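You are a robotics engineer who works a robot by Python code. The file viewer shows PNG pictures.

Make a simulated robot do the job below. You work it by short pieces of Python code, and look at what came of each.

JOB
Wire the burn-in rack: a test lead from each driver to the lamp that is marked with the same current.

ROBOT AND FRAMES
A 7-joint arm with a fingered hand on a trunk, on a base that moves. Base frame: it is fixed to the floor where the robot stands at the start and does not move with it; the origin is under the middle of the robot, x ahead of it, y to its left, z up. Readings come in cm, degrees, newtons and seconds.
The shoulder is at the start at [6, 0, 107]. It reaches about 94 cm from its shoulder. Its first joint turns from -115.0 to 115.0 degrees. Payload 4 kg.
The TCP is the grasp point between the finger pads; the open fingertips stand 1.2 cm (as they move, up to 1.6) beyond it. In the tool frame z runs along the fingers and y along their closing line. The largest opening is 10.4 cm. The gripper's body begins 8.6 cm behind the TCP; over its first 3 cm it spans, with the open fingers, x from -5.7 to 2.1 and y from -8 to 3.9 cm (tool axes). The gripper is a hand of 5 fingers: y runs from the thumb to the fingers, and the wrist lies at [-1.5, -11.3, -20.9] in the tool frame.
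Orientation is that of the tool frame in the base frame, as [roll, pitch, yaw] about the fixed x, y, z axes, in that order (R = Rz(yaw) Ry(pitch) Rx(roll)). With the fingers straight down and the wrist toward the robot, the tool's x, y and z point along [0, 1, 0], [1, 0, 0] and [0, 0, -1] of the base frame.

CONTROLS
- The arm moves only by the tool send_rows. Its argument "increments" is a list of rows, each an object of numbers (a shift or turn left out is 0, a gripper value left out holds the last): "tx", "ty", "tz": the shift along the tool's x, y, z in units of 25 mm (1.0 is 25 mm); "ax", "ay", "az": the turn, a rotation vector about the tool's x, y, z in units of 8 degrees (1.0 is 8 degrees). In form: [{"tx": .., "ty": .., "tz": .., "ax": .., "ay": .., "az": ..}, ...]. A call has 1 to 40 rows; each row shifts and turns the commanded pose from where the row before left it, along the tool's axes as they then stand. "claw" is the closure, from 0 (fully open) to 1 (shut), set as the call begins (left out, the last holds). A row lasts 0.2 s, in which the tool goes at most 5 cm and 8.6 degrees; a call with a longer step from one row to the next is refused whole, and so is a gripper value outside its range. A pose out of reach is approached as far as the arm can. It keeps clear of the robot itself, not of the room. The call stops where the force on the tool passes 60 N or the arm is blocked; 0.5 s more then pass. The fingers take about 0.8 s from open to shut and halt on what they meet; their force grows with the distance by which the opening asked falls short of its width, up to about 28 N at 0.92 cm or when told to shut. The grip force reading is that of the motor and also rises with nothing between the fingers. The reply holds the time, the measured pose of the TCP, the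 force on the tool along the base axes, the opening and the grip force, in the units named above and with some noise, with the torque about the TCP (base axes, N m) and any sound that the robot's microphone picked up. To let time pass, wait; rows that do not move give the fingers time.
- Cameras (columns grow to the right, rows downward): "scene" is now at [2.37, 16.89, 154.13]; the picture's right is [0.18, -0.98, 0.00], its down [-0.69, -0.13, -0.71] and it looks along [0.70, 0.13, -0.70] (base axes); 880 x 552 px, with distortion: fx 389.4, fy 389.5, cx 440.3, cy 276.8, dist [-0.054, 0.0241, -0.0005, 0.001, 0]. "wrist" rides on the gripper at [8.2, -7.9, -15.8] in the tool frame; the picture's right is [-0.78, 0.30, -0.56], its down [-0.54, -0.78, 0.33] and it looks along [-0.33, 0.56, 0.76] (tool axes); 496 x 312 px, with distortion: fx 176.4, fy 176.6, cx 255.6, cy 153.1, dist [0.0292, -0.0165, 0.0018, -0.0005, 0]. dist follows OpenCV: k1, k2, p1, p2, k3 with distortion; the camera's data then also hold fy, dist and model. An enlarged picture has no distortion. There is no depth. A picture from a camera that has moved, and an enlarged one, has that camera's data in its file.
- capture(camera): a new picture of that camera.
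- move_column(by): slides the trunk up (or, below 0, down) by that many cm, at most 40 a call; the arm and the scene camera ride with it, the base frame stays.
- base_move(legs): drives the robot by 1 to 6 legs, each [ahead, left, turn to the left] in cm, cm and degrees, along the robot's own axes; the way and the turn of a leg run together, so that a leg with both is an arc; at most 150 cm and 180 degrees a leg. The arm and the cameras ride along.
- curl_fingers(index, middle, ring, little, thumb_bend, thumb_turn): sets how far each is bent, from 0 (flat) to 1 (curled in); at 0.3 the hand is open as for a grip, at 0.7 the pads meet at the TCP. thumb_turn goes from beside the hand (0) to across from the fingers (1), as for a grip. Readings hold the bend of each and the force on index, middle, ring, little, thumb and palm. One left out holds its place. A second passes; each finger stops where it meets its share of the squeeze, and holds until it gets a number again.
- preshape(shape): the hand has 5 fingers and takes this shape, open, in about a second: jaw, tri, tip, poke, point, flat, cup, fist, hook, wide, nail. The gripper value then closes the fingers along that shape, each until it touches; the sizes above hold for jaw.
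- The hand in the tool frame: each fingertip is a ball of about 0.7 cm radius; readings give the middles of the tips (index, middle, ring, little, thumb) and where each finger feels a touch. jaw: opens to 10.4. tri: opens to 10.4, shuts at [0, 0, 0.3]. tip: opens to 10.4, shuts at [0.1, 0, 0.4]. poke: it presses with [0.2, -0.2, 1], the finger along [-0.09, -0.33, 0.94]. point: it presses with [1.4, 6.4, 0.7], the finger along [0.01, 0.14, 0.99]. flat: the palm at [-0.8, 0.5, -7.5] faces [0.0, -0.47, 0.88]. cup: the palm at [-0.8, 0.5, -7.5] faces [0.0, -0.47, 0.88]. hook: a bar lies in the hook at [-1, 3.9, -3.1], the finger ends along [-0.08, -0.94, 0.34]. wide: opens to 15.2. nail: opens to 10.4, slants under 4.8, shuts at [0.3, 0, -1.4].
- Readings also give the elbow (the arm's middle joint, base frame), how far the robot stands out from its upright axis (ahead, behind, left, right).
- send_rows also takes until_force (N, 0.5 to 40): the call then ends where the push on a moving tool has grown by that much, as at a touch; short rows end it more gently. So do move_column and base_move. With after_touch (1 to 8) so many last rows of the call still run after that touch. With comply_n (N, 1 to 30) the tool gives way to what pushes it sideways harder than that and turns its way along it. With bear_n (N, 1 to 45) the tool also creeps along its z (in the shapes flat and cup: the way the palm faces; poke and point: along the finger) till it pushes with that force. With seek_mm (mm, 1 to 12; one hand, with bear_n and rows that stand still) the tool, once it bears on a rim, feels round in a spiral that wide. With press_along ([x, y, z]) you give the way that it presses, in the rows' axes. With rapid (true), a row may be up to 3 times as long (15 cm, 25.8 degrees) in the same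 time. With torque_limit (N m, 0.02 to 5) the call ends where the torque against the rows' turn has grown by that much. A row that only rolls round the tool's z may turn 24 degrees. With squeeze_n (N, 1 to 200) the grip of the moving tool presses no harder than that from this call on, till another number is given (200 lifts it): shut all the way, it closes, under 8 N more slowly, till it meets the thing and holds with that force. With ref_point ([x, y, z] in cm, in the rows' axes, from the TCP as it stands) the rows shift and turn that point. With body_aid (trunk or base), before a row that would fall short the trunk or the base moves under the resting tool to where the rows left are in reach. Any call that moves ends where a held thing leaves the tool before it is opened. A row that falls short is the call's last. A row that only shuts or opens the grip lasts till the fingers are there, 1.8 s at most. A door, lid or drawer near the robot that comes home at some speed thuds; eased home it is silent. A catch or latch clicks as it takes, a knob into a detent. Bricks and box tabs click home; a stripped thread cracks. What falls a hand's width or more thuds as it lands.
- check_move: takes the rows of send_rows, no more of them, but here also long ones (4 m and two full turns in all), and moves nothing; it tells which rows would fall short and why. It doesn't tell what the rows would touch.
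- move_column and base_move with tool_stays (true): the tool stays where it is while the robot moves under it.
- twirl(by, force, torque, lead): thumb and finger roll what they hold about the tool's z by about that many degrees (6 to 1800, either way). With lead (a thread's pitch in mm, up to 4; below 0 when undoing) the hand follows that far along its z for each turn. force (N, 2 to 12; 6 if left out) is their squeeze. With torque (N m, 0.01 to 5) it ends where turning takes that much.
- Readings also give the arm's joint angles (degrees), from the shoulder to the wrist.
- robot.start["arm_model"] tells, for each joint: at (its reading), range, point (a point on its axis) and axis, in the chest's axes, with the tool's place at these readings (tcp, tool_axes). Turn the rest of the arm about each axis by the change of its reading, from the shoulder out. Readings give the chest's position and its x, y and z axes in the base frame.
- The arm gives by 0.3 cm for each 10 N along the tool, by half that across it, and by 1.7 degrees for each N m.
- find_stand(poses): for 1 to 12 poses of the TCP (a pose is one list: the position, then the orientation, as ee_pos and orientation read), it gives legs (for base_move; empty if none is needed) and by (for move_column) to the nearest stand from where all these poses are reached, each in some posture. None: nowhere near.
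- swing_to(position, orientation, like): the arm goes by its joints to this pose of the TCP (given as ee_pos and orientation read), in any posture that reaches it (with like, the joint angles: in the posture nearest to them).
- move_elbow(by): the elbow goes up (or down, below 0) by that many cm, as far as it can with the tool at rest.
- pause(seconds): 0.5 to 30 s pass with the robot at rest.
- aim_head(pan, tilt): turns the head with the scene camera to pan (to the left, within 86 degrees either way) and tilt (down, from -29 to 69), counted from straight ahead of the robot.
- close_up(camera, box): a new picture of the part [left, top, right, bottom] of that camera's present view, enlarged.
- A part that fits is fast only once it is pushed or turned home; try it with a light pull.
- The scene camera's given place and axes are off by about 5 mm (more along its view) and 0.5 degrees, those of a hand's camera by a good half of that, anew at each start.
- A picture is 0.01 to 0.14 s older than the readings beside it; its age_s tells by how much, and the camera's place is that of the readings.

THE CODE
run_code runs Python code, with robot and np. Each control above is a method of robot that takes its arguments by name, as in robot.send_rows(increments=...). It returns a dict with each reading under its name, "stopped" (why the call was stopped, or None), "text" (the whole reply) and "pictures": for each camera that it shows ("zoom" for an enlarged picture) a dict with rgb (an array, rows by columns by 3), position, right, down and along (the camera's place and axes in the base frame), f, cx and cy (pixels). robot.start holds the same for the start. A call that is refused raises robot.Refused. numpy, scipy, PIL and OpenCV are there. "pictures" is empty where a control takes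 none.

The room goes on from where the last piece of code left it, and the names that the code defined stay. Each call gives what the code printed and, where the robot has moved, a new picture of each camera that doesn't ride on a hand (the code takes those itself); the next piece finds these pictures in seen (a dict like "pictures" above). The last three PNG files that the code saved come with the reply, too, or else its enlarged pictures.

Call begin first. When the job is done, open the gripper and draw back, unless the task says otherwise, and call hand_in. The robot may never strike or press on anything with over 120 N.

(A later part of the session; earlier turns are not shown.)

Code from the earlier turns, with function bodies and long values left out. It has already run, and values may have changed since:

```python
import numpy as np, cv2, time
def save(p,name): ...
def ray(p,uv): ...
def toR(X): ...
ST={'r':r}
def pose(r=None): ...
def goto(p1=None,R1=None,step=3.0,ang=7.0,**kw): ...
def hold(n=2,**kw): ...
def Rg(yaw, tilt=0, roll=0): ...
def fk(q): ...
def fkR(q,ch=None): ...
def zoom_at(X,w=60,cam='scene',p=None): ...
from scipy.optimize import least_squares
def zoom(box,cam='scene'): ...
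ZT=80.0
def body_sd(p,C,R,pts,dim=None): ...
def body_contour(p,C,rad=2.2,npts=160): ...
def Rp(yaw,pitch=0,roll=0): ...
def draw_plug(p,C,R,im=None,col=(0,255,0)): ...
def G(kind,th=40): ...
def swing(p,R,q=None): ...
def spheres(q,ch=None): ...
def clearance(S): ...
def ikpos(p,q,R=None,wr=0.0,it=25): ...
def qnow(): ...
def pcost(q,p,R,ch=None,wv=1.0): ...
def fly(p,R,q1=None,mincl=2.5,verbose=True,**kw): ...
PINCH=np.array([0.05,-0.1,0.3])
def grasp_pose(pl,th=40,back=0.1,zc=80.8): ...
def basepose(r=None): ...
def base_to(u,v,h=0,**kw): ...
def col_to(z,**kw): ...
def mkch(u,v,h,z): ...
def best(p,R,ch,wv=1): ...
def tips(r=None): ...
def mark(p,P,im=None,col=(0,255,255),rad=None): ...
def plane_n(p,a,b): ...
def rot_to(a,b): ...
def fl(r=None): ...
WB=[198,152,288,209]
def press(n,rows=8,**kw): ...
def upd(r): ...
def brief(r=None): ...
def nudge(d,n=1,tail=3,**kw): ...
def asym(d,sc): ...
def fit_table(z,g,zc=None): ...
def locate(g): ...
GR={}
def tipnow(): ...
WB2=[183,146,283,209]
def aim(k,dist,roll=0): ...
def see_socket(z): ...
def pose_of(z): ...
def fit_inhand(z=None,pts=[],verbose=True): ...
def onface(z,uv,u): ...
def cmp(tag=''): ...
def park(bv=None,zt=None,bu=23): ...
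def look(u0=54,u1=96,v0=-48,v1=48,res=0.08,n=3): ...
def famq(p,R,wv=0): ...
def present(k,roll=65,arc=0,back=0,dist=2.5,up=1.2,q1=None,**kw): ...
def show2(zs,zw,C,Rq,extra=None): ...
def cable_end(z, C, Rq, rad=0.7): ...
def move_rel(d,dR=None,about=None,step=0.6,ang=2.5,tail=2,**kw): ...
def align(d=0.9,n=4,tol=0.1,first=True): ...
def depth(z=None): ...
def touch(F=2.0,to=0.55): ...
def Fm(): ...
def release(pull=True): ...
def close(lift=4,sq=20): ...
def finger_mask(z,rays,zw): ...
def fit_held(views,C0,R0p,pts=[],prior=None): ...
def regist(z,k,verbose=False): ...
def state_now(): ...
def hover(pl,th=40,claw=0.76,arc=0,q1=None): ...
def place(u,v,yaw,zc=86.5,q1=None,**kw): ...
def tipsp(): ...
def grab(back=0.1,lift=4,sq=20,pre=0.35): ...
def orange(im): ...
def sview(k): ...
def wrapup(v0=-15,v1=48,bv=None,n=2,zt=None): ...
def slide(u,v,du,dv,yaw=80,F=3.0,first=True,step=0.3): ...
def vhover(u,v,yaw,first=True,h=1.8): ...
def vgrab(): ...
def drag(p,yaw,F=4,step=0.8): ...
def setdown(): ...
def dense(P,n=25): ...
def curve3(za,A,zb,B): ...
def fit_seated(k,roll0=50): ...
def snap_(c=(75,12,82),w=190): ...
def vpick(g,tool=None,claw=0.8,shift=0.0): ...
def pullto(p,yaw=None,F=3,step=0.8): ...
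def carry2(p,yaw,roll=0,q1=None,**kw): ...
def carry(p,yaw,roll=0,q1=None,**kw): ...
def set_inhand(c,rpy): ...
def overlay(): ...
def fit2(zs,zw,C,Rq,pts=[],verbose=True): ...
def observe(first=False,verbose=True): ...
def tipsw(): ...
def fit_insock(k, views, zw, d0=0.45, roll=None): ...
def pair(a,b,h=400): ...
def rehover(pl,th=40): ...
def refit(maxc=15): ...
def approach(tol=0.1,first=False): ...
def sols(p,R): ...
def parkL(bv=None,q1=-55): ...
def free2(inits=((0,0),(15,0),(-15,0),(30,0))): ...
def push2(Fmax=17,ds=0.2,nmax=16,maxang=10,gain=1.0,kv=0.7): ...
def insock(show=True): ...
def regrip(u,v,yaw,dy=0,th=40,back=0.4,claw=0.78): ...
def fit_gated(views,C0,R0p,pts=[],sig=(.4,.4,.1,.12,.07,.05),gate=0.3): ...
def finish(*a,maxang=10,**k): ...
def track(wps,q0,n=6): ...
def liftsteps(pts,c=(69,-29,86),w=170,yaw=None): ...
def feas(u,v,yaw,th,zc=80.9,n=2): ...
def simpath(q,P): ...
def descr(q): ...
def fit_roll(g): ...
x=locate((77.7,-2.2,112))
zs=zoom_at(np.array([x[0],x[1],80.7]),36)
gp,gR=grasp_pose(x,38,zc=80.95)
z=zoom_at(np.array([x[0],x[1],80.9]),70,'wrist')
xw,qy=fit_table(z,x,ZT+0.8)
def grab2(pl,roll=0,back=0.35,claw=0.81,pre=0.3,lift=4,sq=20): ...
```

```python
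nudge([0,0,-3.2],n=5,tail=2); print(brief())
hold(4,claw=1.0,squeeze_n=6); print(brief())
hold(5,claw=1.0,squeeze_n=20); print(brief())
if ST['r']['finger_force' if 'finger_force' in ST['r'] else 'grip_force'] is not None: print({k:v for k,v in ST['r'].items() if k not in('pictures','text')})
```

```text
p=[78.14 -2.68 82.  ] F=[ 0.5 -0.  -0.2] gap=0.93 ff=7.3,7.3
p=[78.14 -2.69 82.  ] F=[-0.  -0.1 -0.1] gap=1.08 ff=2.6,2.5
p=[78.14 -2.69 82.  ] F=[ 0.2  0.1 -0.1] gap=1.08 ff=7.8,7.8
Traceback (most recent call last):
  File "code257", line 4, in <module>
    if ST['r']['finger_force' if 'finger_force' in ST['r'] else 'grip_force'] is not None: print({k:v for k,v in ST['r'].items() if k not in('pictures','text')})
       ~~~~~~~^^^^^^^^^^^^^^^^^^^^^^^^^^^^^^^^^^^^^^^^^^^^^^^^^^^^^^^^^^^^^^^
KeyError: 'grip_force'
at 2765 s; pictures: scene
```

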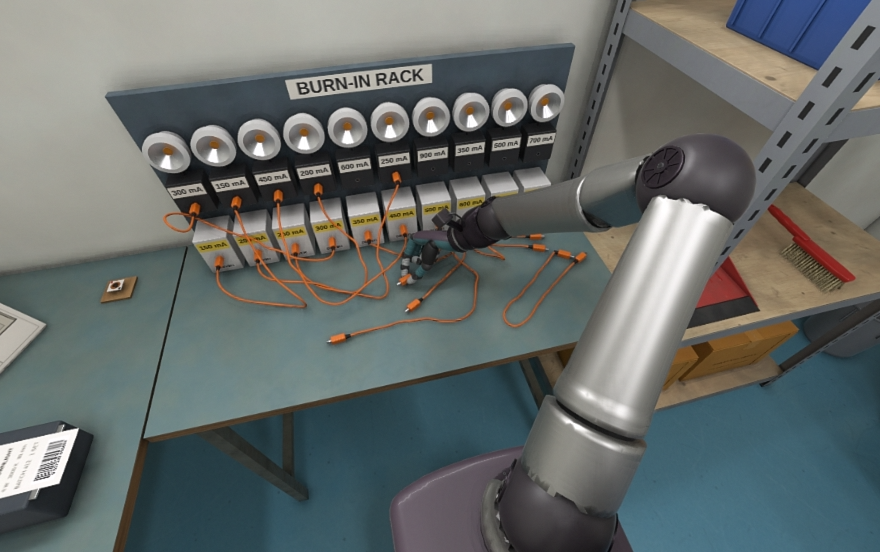

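```python
for s in (28,40):
    hold(5,claw=1.0,squeeze_n=s); print(s,brief(),tipsp().ravel())
print(ST['r']['text'][-900:])
im=refit(8); save({'rgb':im},'w.png')
```

```text
28 p=[78.14 -2.69 82.  ] F=[ 0.   0.  -0.2] gap=0.95 ff=11.0,10.9 [ 0.32 -1.12 -0.26  0.17  1.14 -0.26]
40 p=[78.14 -2.69 82.  ] F=[-0.1  0.  -0.1] gap=0.95 ff=11.0,11.0 [ 0.32 -1.12 -0.26  0.17  1.14 -0.26]
.3
ee_pos: [71.82, 30.9, 82.0]
orientation: [-173.7, -37.9, 132.2]
ft_force: [-0.2, -0.3, -0.4]
mean force: [-0.09, -0.01, -0.06]
wrist_torque: [-0.02, -0.01, -0.01]
finger_gap: 0.95
grasp_force: 12.4
shape: tip
bend: [0.67, 1.0, 1.0, 1.0, 0.66, 1.0]
finger forces: [11.0, 0.0, 0.1, 0.0, 11.0, 0.0]
fingertips: [[0.09, 1.12, 0.4], [-0.8, -0.17, -5.91], [-2.58, -0.48, -6.6], [-3.66, -0.58, -7.06], [-0.03, -1.14, 0.31]]
touch: [[0.04, 0.75, 0.43], -, -, -, [0.03, -0.69, 0.32]]
joint angles: [42.4, 49.6, 41.2, 99.2, 31.3, 32.1, -47.6]
elbow: [56.35, -3.89, 122.01]
joints allow a turn about the tool's z of: [160.0, -130.0]
trunk travel left (down, up): [-57.4, 41.6]
robot x, y, heading: [25.69, 1.02, 25.5]
stands out: [61.7, 27.6, 27.6, 27.6]
chest position: [25.51, 0.98, 99.38]
chest axes: [[0.9031, 0.4295, -0.0016], [-0.4295, 0.9031, 0.0], [0.0014, 0.0007, 1.0]]
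head pan, tilt: [-14.1, 50.0]
in hand [ 0.71  0.1  -0.65] rpy [ 3. -0.  6.] cost 3 mid [ 0.24  0.01 -0.26] lag [-0.03  0.01  0.17]
at 2767 s; pictures: scene, w.png
```

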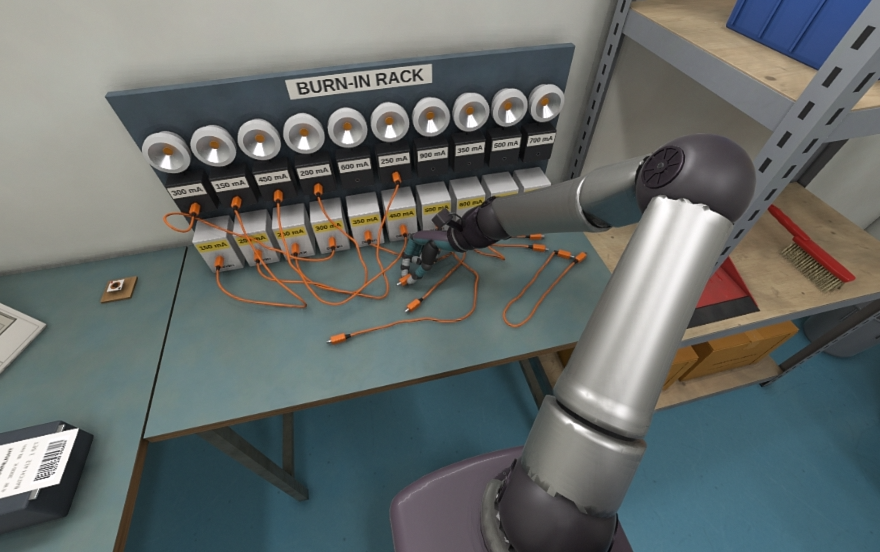

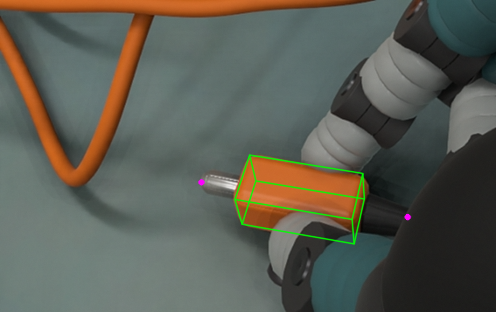

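```python
hold(2,claw=1.0,squeeze_n=20)
nudge([0,0,-1.0],n=14,tail=0,until_force=1.5); hold(3); print(brief(),tipsp().ravel())
for i in range(3):
    if Fm()[2]>1.2: nudge([0,0,0.06],tail=3); print(brief())
hold(5,claw=0.85); print(brief(),tipsp().ravel())
nudge([0,0,-0.1],tail=3); print(brief())
hold(6,claw=1.0,squeeze_n=8); print(brief(),tipsp().ravel())
nudge([0,0,0.5],n=3,tail=2); print(brief(),tipsp().ravel())
hold(5,claw=1.0,squeeze_n=20); print(brief(),tipsp().ravel())
nudge([0,0,3],n=4,tail=2); print(brief(),tipsp().ravel())
im=refit(8); save({'rgb':im},'w.png')
```

```text
p=[78.13 -2.63 81.1 ] F=[0.5 0.1 0.7] gap=1.0 ff=8.7,8.3 [ 0.34 -1.08 -0.23  0.17  1.14 -0.26]
p=[78.12 -2.61 81.12] F=[-0.3 -0.1  0.6] gap=1.65 ff=1.1,0.1 [ 0.3  -1.3  -0.24  0.12  1.52 -0.24]
p=[78.28 -2.56 81.25] F=[-0.8  0.1  2. ] gap=1.5 ff=2.6,0.0
p=[78.33 -2.57 81.22] F=[0.6 0.3 3.2] gap=0.92 ff=11.2,7.5 [ 0.4  -0.96 -0.31  0.19  1.31 -0.22]
p=[78.28 -2.52 81.52] F=[ 0.2  0.1 -0.1] gap=0.84 ff=3.4,3.4 [ 0.35 -1.01 -0.24  0.19  1.31 -0.22]
p=[78.26 -2.47 81.53] F=[ 0.   0.1 -0.1] gap=0.72 ff=8.3,8.3 [ 0.42 -0.93 -0.21  0.19  1.31 -0.22]
p=[78.27 -2.39 84.59] F=[-0.4 -0.2 -0.2] gap=0.72 ff=8.3,8.2 [ 0.42 -0.93 -0.21  0.19  1.31 -0.22]
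in hand [ 0.78  0.2  -0.62] rpy [ 2. -0.  5.] cost 2 mid [ 0.3   0.19 -0.22] lag [-0.03 -0.05 -0.04]
at 2780 s; pictures: scene, w.png
```

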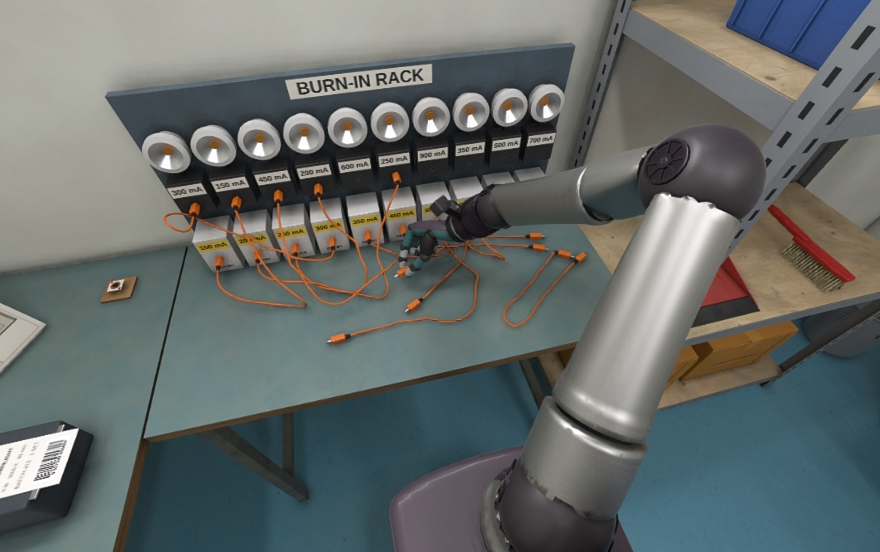

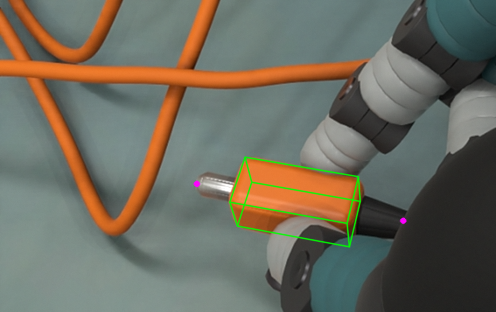

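```python
p0,R0=pose(); yaw=np.degrees(np.arctan2(R0[1,0],R0[0,0])); print(yaw)
goto([p0[0],p0[1],81.9],Rg(yaw+2,38,0),step=0.8,ang=2)
nudge([0,0,-1.0],n=14,tail=0,until_force=1.5); hold(3); print(brief(),tipsp().ravel())
def unload(F=0.6,d=0.05):
    for i in range(6):
        if Fm()[2]<F: break
        nudge([0,0,d],tail=3); print(' up',brief())
unload()
hold(5,claw=0.85); print(brief(),tipsp().ravel()); unload()
hold(6,claw=1.0,squeeze_n=8); print(brief(),tipsp().ravel())
hold(5,claw=1.0,squeeze_n=20); print(brief(),tipsp().ravel())
nudge([0,0,0.5],n=5,tail=2); print(brief(),tipsp().ravel())
nudge([0,0,3],n=4,tail=2); print(brief(),tipsp().ravel())
im=refit(8); save({'rgb':im},'w.png')
```

```text
106.94985888540901
p=[78.23 -2.53 81.21] F=[-0.5 -0.1  1.5] gap=0.69 ff=9.2,10.7 [ 0.48 -1.01 -0.19  0.2   1.37 -0.21]
 up p=[78.23 -2.51 81.25] F=[ 0.1  0.1 -0.1] gap=0.68 ff=9.1,9.0
p=[78.23 -2.52 81.25] F=[-0.2 -0.  -0. ] gap=1.35 ff=0.0,0.1 [ 0.39 -1.49 -0.24  0.22  1.6  -0.31]
p=[78.22 -2.51 81.24] F=[ 0.  -0.2 -0.1] gap=0.84 ff=4.1,4.0 [ 0.38 -1.15 -0.27  0.18  1.35 -0.25]
p=[78.22 -2.51 81.25] F=[-0.1 -0.   0. ] gap=0.79 ff=9.0,9.0 [ 0.34 -0.97 -0.16  0.18  1.35 -0.25]
p=[78.16 -2.43 81.92] F=[-0.   0.3  0.3] gap=0.79 ff=9.0,9.1 [ 0.34 -0.97 -0.16  0.18  1.35 -0.25]
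p=[77.98 -2.41 84.89] F=[ 0.2  0.2 -0.3] gap=0.79 ff=9.0,9.0 [ 0.34 -0.97 -0.16  0.18  1.35 -0.25]
in hand [ 0.78  0.2  -0.61] rpy [ 3. -0.  5.] cost 4 mid [ 0.26  0.19 -0.21] lag [ 0.08 -0.03 -0.11]
at 2794 s; pictures: scene, w.png
```

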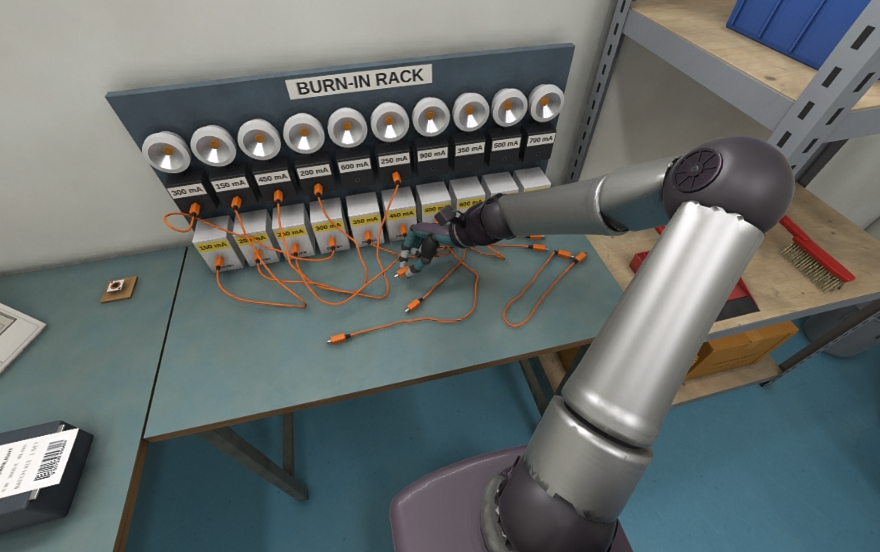

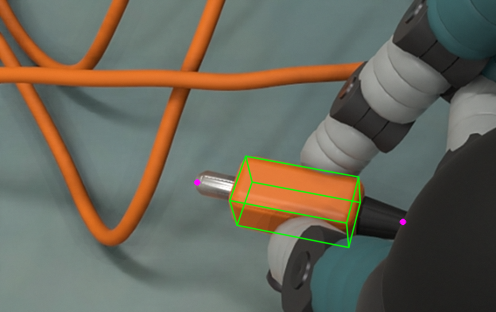

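```python
hold(3,claw=1.0,squeeze_n=24); print(brief())
r=nudge([1,-1,7],n=9,tail=2,until_force=3); print(brief(),np.round(qnow())); refit(8)
Qs=[[44,32,46,108,35,12,-48],[46,26,52,118,60,-10,-35],[55,32,70,118,100,-24,-35]]
pc=np.array([79,-3.5,93]); Qs=[ikpos(pc,np.array(q,float)) for q in Qs]
for q in Qs: print(np.round(q),descr(q))
```

```text
p=[77.98 -2.4  84.87] F=[ 0.1 -0.2 -0.2] gap=0.78 ff=10.0,10.0
p=[79.19 -3.37 91.93] F=[ 0.3 -0.4 -0.5] gap=0.74 ff=10.4,10.2 [ 48.  39.  47.  98.  34.  38. -43.]
in hand [ 0.89  0.07 -0.65] rpy [16. -0.  5.] cost 9 mid [ 0.33  0.07 -0.28] lag [-0.07 -0.1  -0.03]
[ 46.  23.  49. 112.  35.  13. -48.] p [79.  -3.5 93. ] yaw 105 pitch -25  z [ 0.09  0.26 -0.96] cl 10.5
[ 47.  20.  54. 121.  60. -10. -35.] p [79.  -3.5 93. ] yaw 72 pitch -9  z [ 0.27  0.42 -0.87] cl 10.8
[ 57.  29.  71. 119. 100. -24. -35.] p [79.  -3.5 93. ] yaw 39 pitch 8  z [ 0.39  0.64 -0.66] cl 11.3
at 2798 s; pictures: scene, 3700_zoom.png
```

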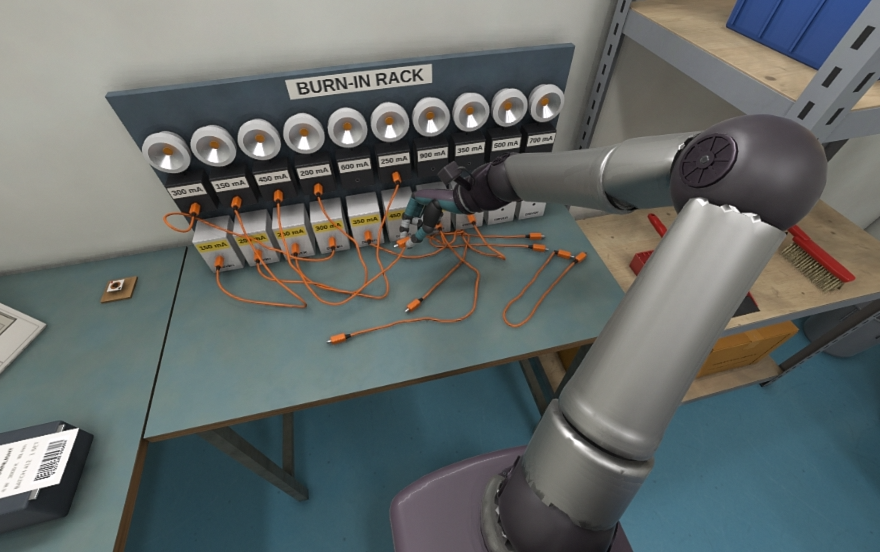

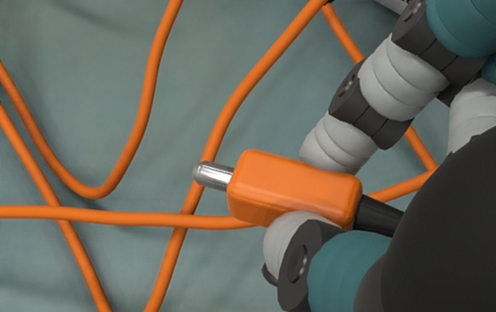

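```python
ims=[]
for p in ([78,2,93],[76.5,7,94]):
    r=goto(p,None,step=0.8,until_force=2.5); hold(3); print(brief(),np.round(qnow())); ims.append(snap_((84,-10,84),210))
    if r['stopped']: break
save({'rgb':np.hstack(ims+[cv2.resize(zoom(WB2,'wrist')['rgb'],(614,ims[0].shape[0]))])},'w.png')
```

```text
p=[78.19  1.91 92.81] F=[ 0.7 -0.1  0.1] gap=0.69 ff=10.5,10.5 [ 44.  36.  49. 102.  36.  33. -40.]
p=[76.42  6.98 94.34] F=[ 0.3 -0.7 -0.6] gap=0.8 ff=10.8,10.9 [ 40.  32.  52. 106.  38.  28. -36.]
at 2805 s; pictures: scene, w.png
```

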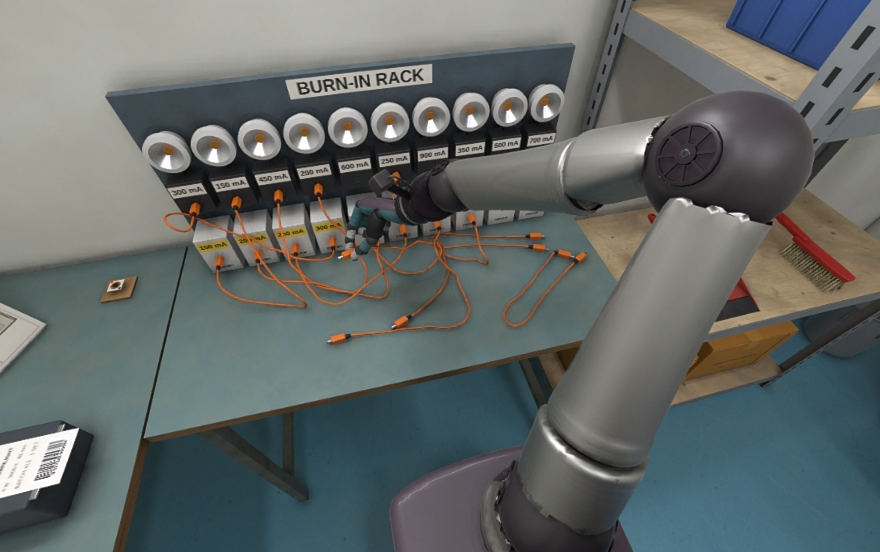

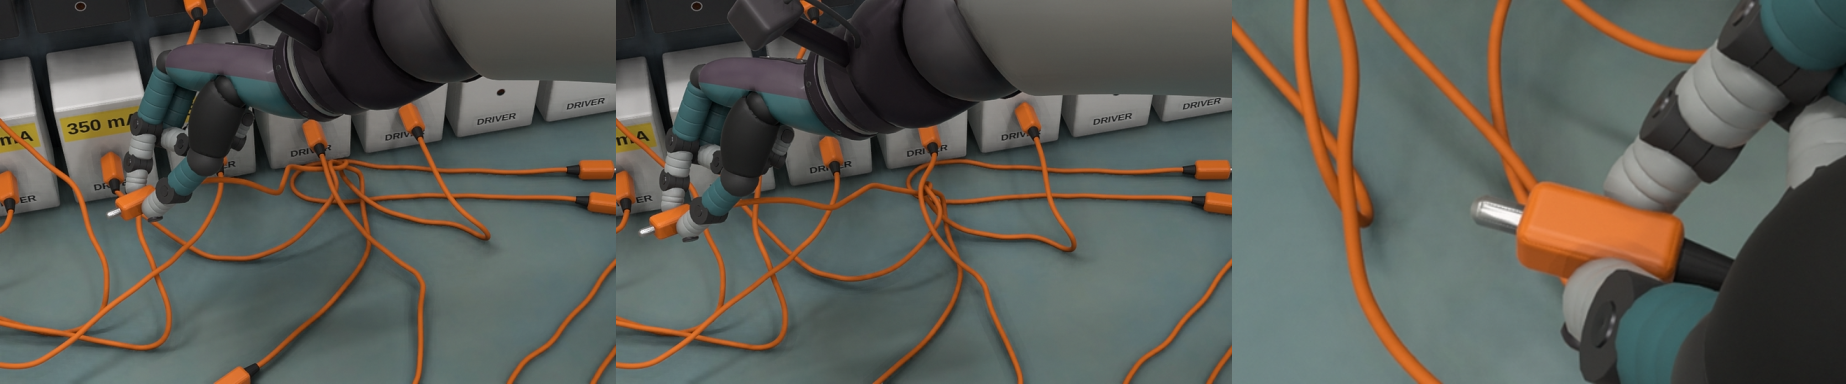

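```python
ims=[]
for p in ([75,12,96],[79,-1,96]):
    r=goto(p,None,step=0.8,until_force=2.5); hold(3); print(brief(),np.round(qnow())); ims.append(snap_((84,-8,84),210))
    if r['stopped']: break
save({'rgb':np.hstack(ims+[cv2.resize(zoom(WB2,'wrist')['rgb'],(614,ims[0].shape[0]))])},'w.png')
```

```text
p=[75.14 11.87 95.84] F=[ 0.2  0.  -0.2] gap=0.77 ff=10.4,10.5 [ 35.  28.  52. 107.  39.  25. -31.]
p=[78.7  -1.03 95.93] F=[-0.1  0.1 -0.3] gap=0.75 ff=10.3,10.2 [ 47.  33.  48.  99.  35.  40. -38.]
at 2815 s; pictures: scene, w.png
```

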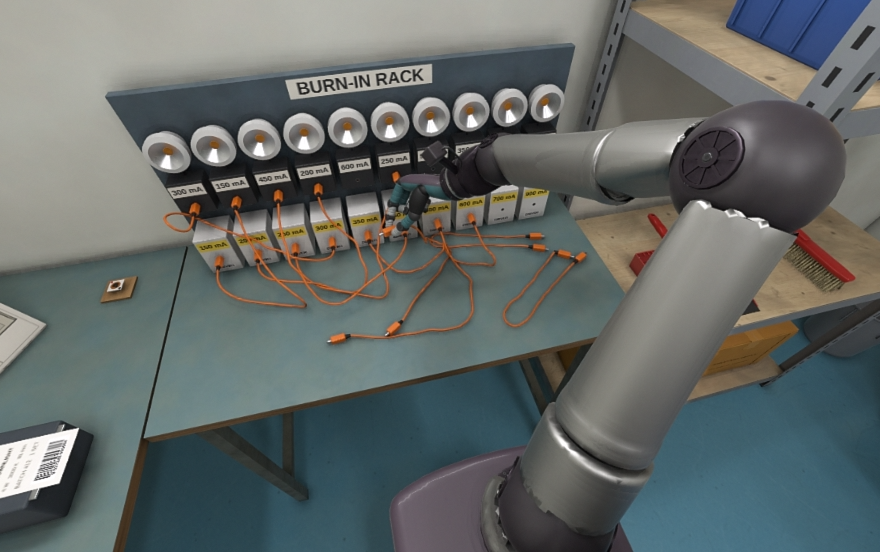

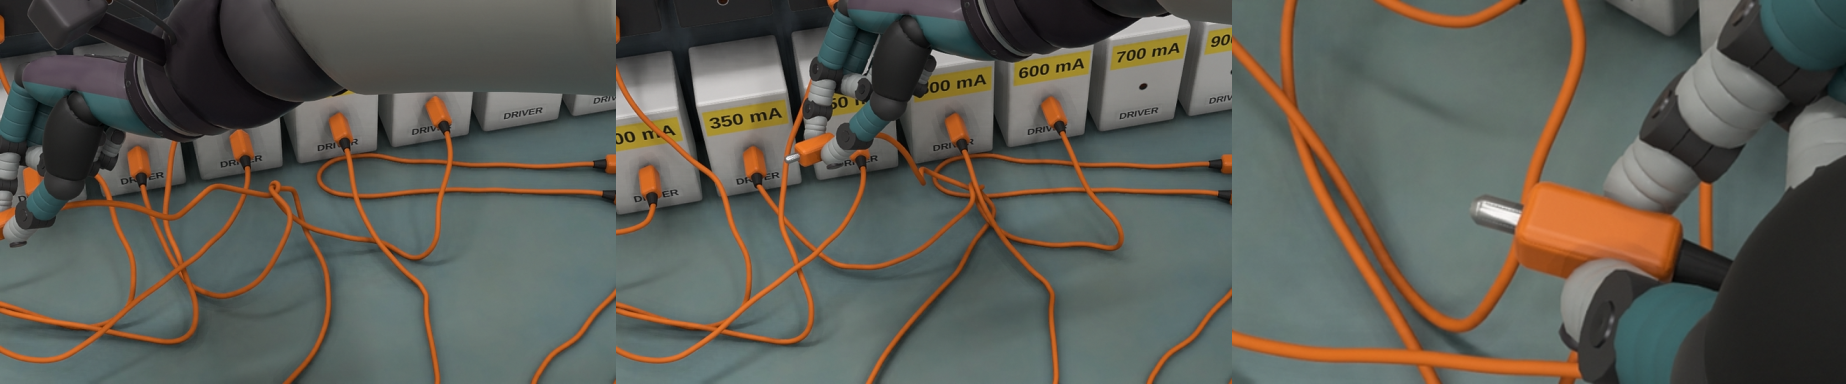

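```python
pc=np.array([79,-1.5,95.5])
Qs=[[44,24,48,112,35,15,-44],[45,18,52,120,60,-10,-35],[54,26,70,118,100,-22,-35]]
Qs=[ikpos(pc,np.array(q,float)) for q in Qs]
for q in Qs:
    print(np.round(q),descr(q)); p,R,_=fkR(q); r=swing(p,R,q)
    if r['stopped']: print(r['stopped']); break
print(brief())
print(base_to(23.5,3,tool_stays=True),brief(),np.round(qnow()))
upd(robot.aim_head(pan=-12,tilt=40))
for roll in (40,50,60):
    p,R=aim(14,3,roll); q=famq(p,R,1); print(roll,np.round(q),round(pcost(q,p,R)),round(clearance(spheres(q)).min(),1))
z=zoom(WB2,'wrist'); save({'rgb':pair(z,snap_((82,-3,90),200))},'w.png')
```

```text
[ 45.  20.  50. 111.  35.  15. -44.] p [79.  -1.5 95.5] yaw 105 pitch -24  z [ 0.1   0.29 -0.95] cl 10.6
[ 44.  16.  54. 121.  60. -10. -35.] p [79.  -1.5 95.5] yaw 74 pitch -11  z [ 0.3   0.39 -0.87] cl 12.2
[ 55.  24.  71. 119. 100. -22. -35.] p [79.  -1.5 95.5] yaw 43 pitch 9  z [ 0.4   0.63 -0.67] cl 12.2
p=[78.9  -1.54 95.55] F=[ 0.6  0.7 -0.6] gap=0.63 ff=10.2,10.0
[23.03  3.26  0.05] p=[78.83 -1.43 95.51] F=[-0.2  0.2 -0.5] gap=0.66 ff=10.4,10.2 [ 80.  37.  81. 117. 110. -23. -67.]
40 [ 44.  38.  64.  91. 125. -53. -28.] 8 4.8
50 [ 51.  42.  70.  91. 130. -50. -30.] 0 4.8
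60 [ 57.  51.  78.  91. 129. -51. -31.] 0 4.8
at 2824 s; pictures: scene, w.png
```

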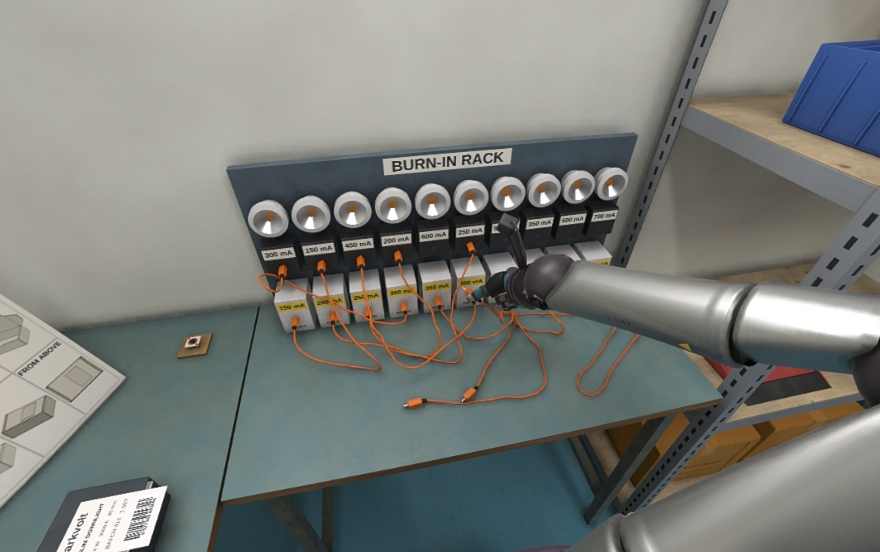

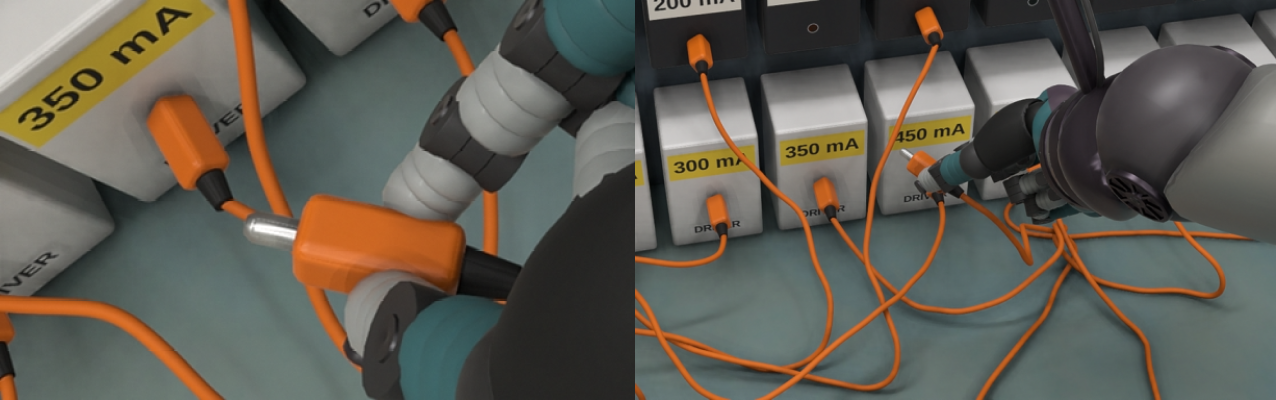

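```python
p0,R0=pose(); zs=zoom_at(p0+R0@GR['C_t'],40); zw=zoom(WB2,'wrist'); save({'rgb':pair(zw,zs,500)},'w.png'); print(tipsp())
```

```text
[[ 0.35 -1.12 -0.24]
 [ 0.16  1.13 -0.18]]
at 2824 s; pictures: w.png
```

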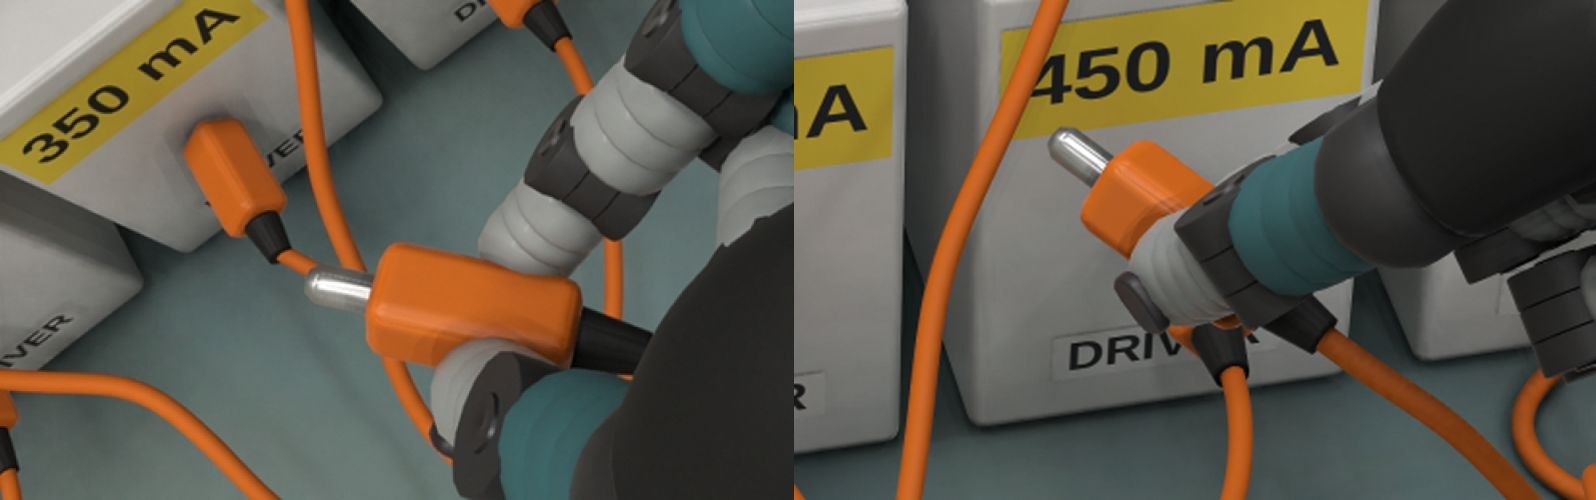

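```python
def axis2(zw,w1,w2,zs,s1,s2):
    nw=np.cross(*toR(ray(zw,np.array([w1,w2],float)))); ns=np.cross(*toR(ray(zs,np.array([s1,s2],float))))
    a=np.cross(nw,ns); a/=np.linalg.norm(a); Rpl=pose()[1]@G('n',GR['th']).T; a=Rpl.T@a; a*=np.sign(a[0])
    print('plane angle %.0f'%np.degrees(np.arccos(abs(nw@ns)/np.linalg.norm(nw)/np.linalg.norm(ns))),'yaw %.1f pitch up %.1f'%(np.degrees(np.arctan2(a[1],a[0])),np.degrees(np.arcsin(a[2])))); return a
a=axis2(zw,(190,177),(405,220),zs,(286,149),(585,370))
for pt in (0.0,0.1,0.2,0.3,0.4):
    GR['pitch']=pt; fit_inhand(zw)
GR['pitch']=0
```

```text
plane angle 33 yaw 7.9 pitch up 9.0
in hand [ 0.84  0.11 -0.6 ] rpy [10. -0.  5.] cost 7 mid [ 0.26  0.   -0.21] lag [0.24 0.37 0.02]
in hand [ 0.83  0.15 -0.6 ] rpy [10. -5.  5.] cost 9 mid [ 0.26  0.   -0.21] lag [0.24 0.37 0.02]
in hand [ 0.84  0.14 -0.59] rpy [  9. -11.   8.] cost 12 mid [ 0.26  0.   -0.21] lag [0.24 0.37 0.02]
in hand [ 0.85  0.09 -0.6 ] rpy [  6. -18.  16.] cost 8 mid [ 0.26  0.   -0.21] lag [0.24 0.37 0.02]
in hand [ 0.85  0.09 -0.6 ] rpy [  6. -23.  18.] cost 8 mid [ 0.26  0.   -0.21] lag [0.24 0.37 0.02]
at 2824 s; pictures: none, as the robot has not moved
```

```python
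set_inhand([0.84,0.12,-0.6],[8,-8,6])
p,R=aim(14,9,52); p=p+[0,-1.5,2.0]; fly(p,R,famq(p,R,1),maxd=20); print(brief())
present(14,roll=52,mincl=2,dist=3,up=0.5)
T,a=observe(False); save({'rgb':GR['ima']},'w.png')
```

```text
fly 3 clear 10.0 low 94.5 [ 64.  48.  87.  94. 130. -63. -36.]
p=[82.01  1.96 98.94] F=[-1.   0.  -0.3] gap=0.66 ff=10.5,10.1
fly 1 clear 3.9 low 96.0 [ 51.  51.  78.  84. 129. -63. -38.]
p=[88.03  3.36 97.6 ] F=[0.5 0.2 0.4] gap=0.76 ff=10.7,10.5
hand [ 0.85  0.13 -0.6 ] [ 5. -6.  4.] cost 49 [0.31, 0.91, 0.014] | tip-soc [-2.94 -0.15  0.59] axis [ 1.    0.01 -0.05]
at 2829 s; pictures: scene, w.png
```

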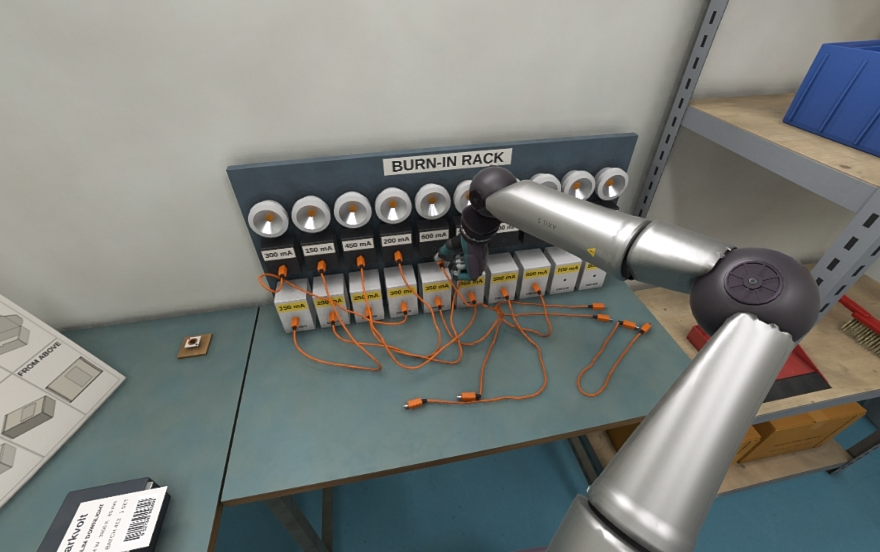

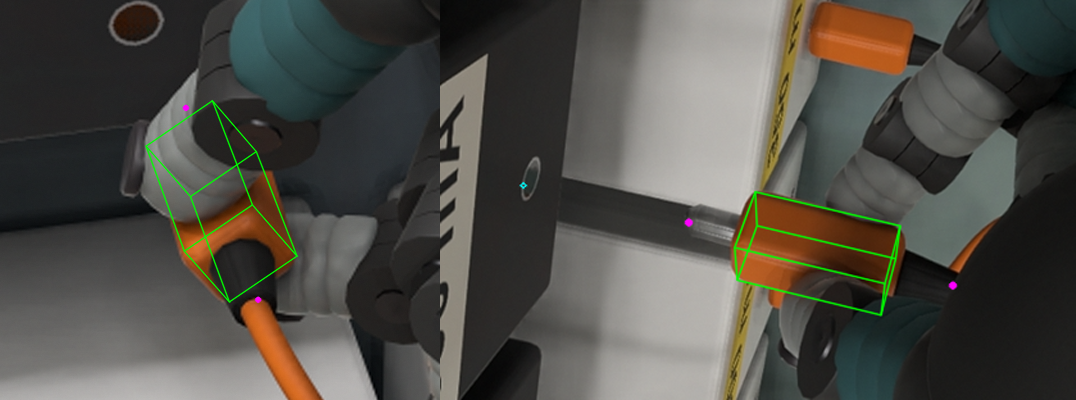

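```python
print(base_to(23.5,12,tool_stays=True),brief(),np.round(qnow()))
upd(robot.aim_head(pan=-20,tilt=40))
present(14,roll=62,mincl=2,dist=2.5,up=0.3)
T,a=observe(False); save({'rgb':GR['ima']},'w.png')
```

```text
[23.33 11.77  0.25] p=[88.11  3.23 97.55] F=[-0.5 -0.3 -0.7] gap=0.76 ff=10.7,10.2 [ 60.  54.  79.  81. 130. -66. -49.]
fly 1 clear 3.7 low 94.9 [ 64.  60.  84.  81. 132. -62. -49.]
p=[88.63  3.47 97.18] F=[-0.4 -0.1 -0.7] gap=0.76 ff=10.6,10.5
hand [ 0.81  0.16 -0.57] [-4. -4.  8.] cost 29 [0.47, 0.86, 0.017] | tip-soc [-2.35  0.12  0.76] axis [1.   0.06 0.05]
at 2835 s; pictures: scene, w.png
```

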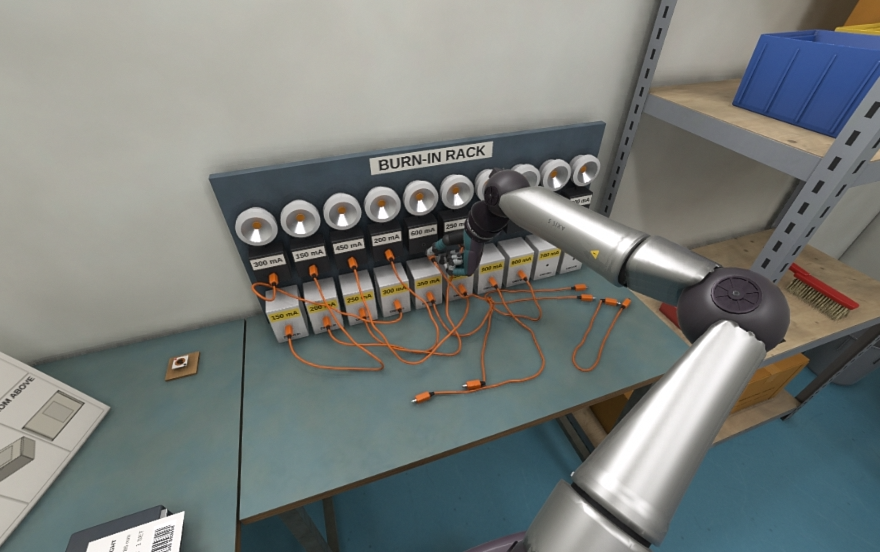

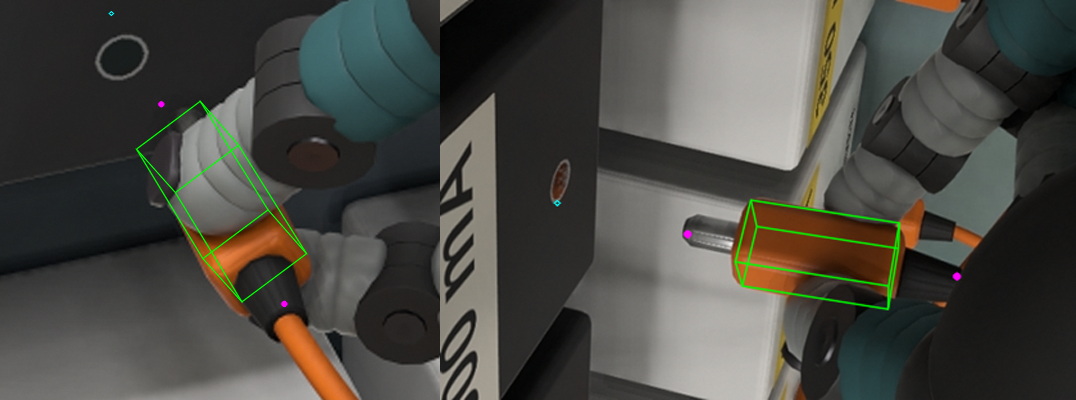

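```python
approach()
```

```text
hand [ 0.8   0.16 -0.57] [-4. -4.  8.] cost 29 [0.47, 0.86, 0.018] | tip-soc [-2.35  0.11  0.76] axis [1.   0.06 0.05]
hand [ 0.81  0.2  -0.56] [ 3. -3.  8.] cost 48 [0.45, 0.61, 0.012] | tip-soc [-1.01  0.01 -0.24] axis [ 1.    0.01 -0.02]
hand [ 0.8   0.2  -0.59] [ 3. -4.  8.] cost 53 [0.45, 0.58, 0.013] | tip-soc [-0.94  0.05  0.06] axis [ 1.    0.   -0.01]
touch depth 0.30 stopped p=[91.23  3.38 96.84] F=[-0.2  0.3 -0.2] gap=0.82 ff=10.5,9.5
at 2843 s; pictures: scene, w.png
```

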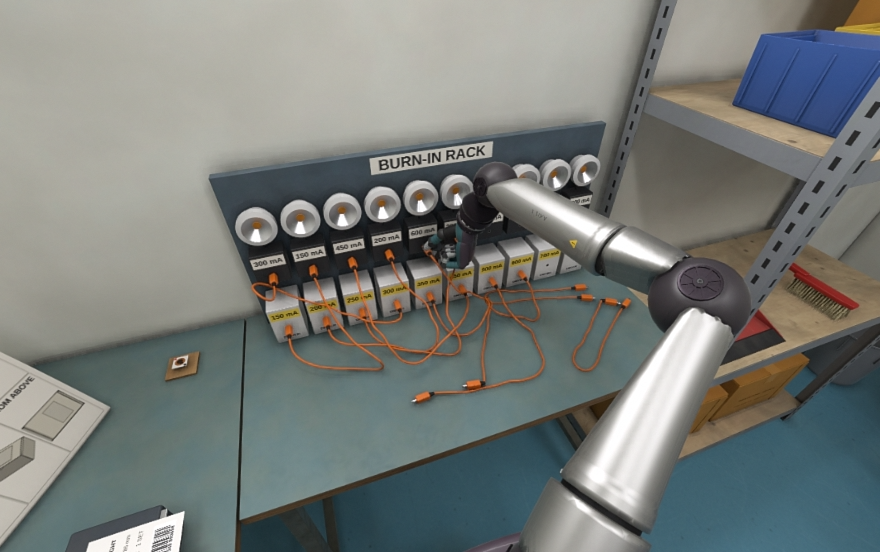

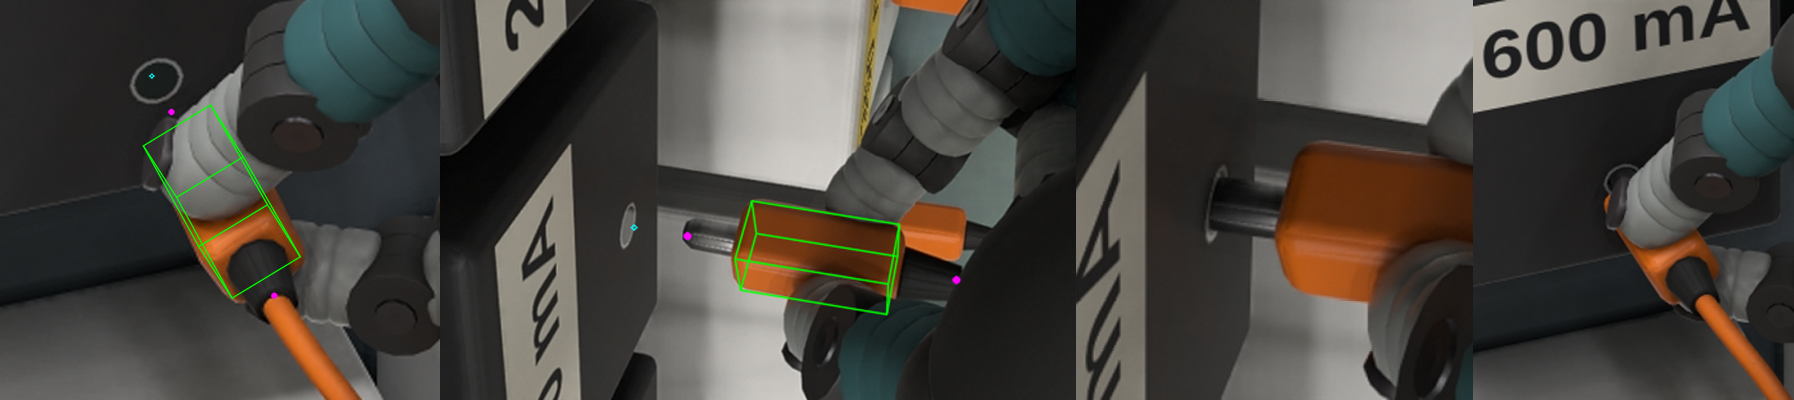

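```python
ok=finish(-50,20,-10,n=3,maxang=5); print(ok)
```

```text
s 0.2 th 0 lat 0.00 0.00 | depth 0.26 tilt b -8 n 4 cost 41 | tips [-2.6 -2.5] F [-2.2  0.  -0.2] 
s 0.2 th -3 lat -0.16 0.06 | depth 0.04 tilt b 3 n 2 cost 11 | tips [-2.4 -2.7] F [-1.8 -0.5 -1. ] 
s 0.4 th 1 lat -0.07 0.06 | depth 0.32 tilt b -5 n 1 cost 17 | tips [-2.4 -2.4] F [-1.7 -0.   1.7] 
s 0.4 th 0 lat -0.21 0.06 | depth 0.17 tilt b 2 n 2 cost 10 | tips [-2.4 -2.6] F [-1.5  1.   2.4] 
s 0.6 th 4 lat -0.15 0.06 | depth 0.36 tilt b -4 n 2 cost 15 | tips [-2.5 -2.6] F [-3.2 -0.1  1.4] 
s 0.8 th 5 lat -0.25 0.06 | depth 0.44 tilt b 5 n 4 cost 7 | tips [-2.2 -2.2] F [-5.2  1.   3.5] 
s 0.8 th 5 lat -0.13 0.06 | depth 0.44 tilt b 3 n 4 cost 6 | tips [-2.2 -2.2] F [-4.4  1.   3.8] 
s 1.0 th 5 lat -0.05 0.06 | depth 0.54 tilt b 5 n 3 cost 5 | tips [-2.3 -2.3] F [-8.4  0.5  3.5] 
s 1.0 th 5 lat 0.08 0.06 | depth 0.64 tilt b -0 n 4 cost 5 | tips [-2.1 -2.1] F [-7.5  0.3  3. ] 
s 1.2 th 4 lat 0.08 0.06 | depth 0.61 tilt b -1 n 5 cost 5 | tips [-2.1 -2.1] F [-11.1   0.3   2.6] 
HEARD 2854.1 snap
s 1.4 th 5 lat 0.08 0.12 | depth 0.98 tilt b -9 n 2 cost 9 | tips [-1.9 -1.6] F [-9.8  1.2  3.8] SNAP
extra depth 0.99 yaw -2 pitch 8 roll 1 cost 4 F [-10.7   1.2   4.2]
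pull p=[92.08  3.73 96.95] F=[3.6 2.  1.1] gap=0.51 ff=20.5,22.3 depth 1.02
p=[ 88.8    1.84 102.33] F=[ 0.1 -0.  -0.1] gap=2.81 ff=0.0,0.1
base [22.89 -9.95  0.05]
True
at 2870 s; pictures: scene, p.png, map.png
```

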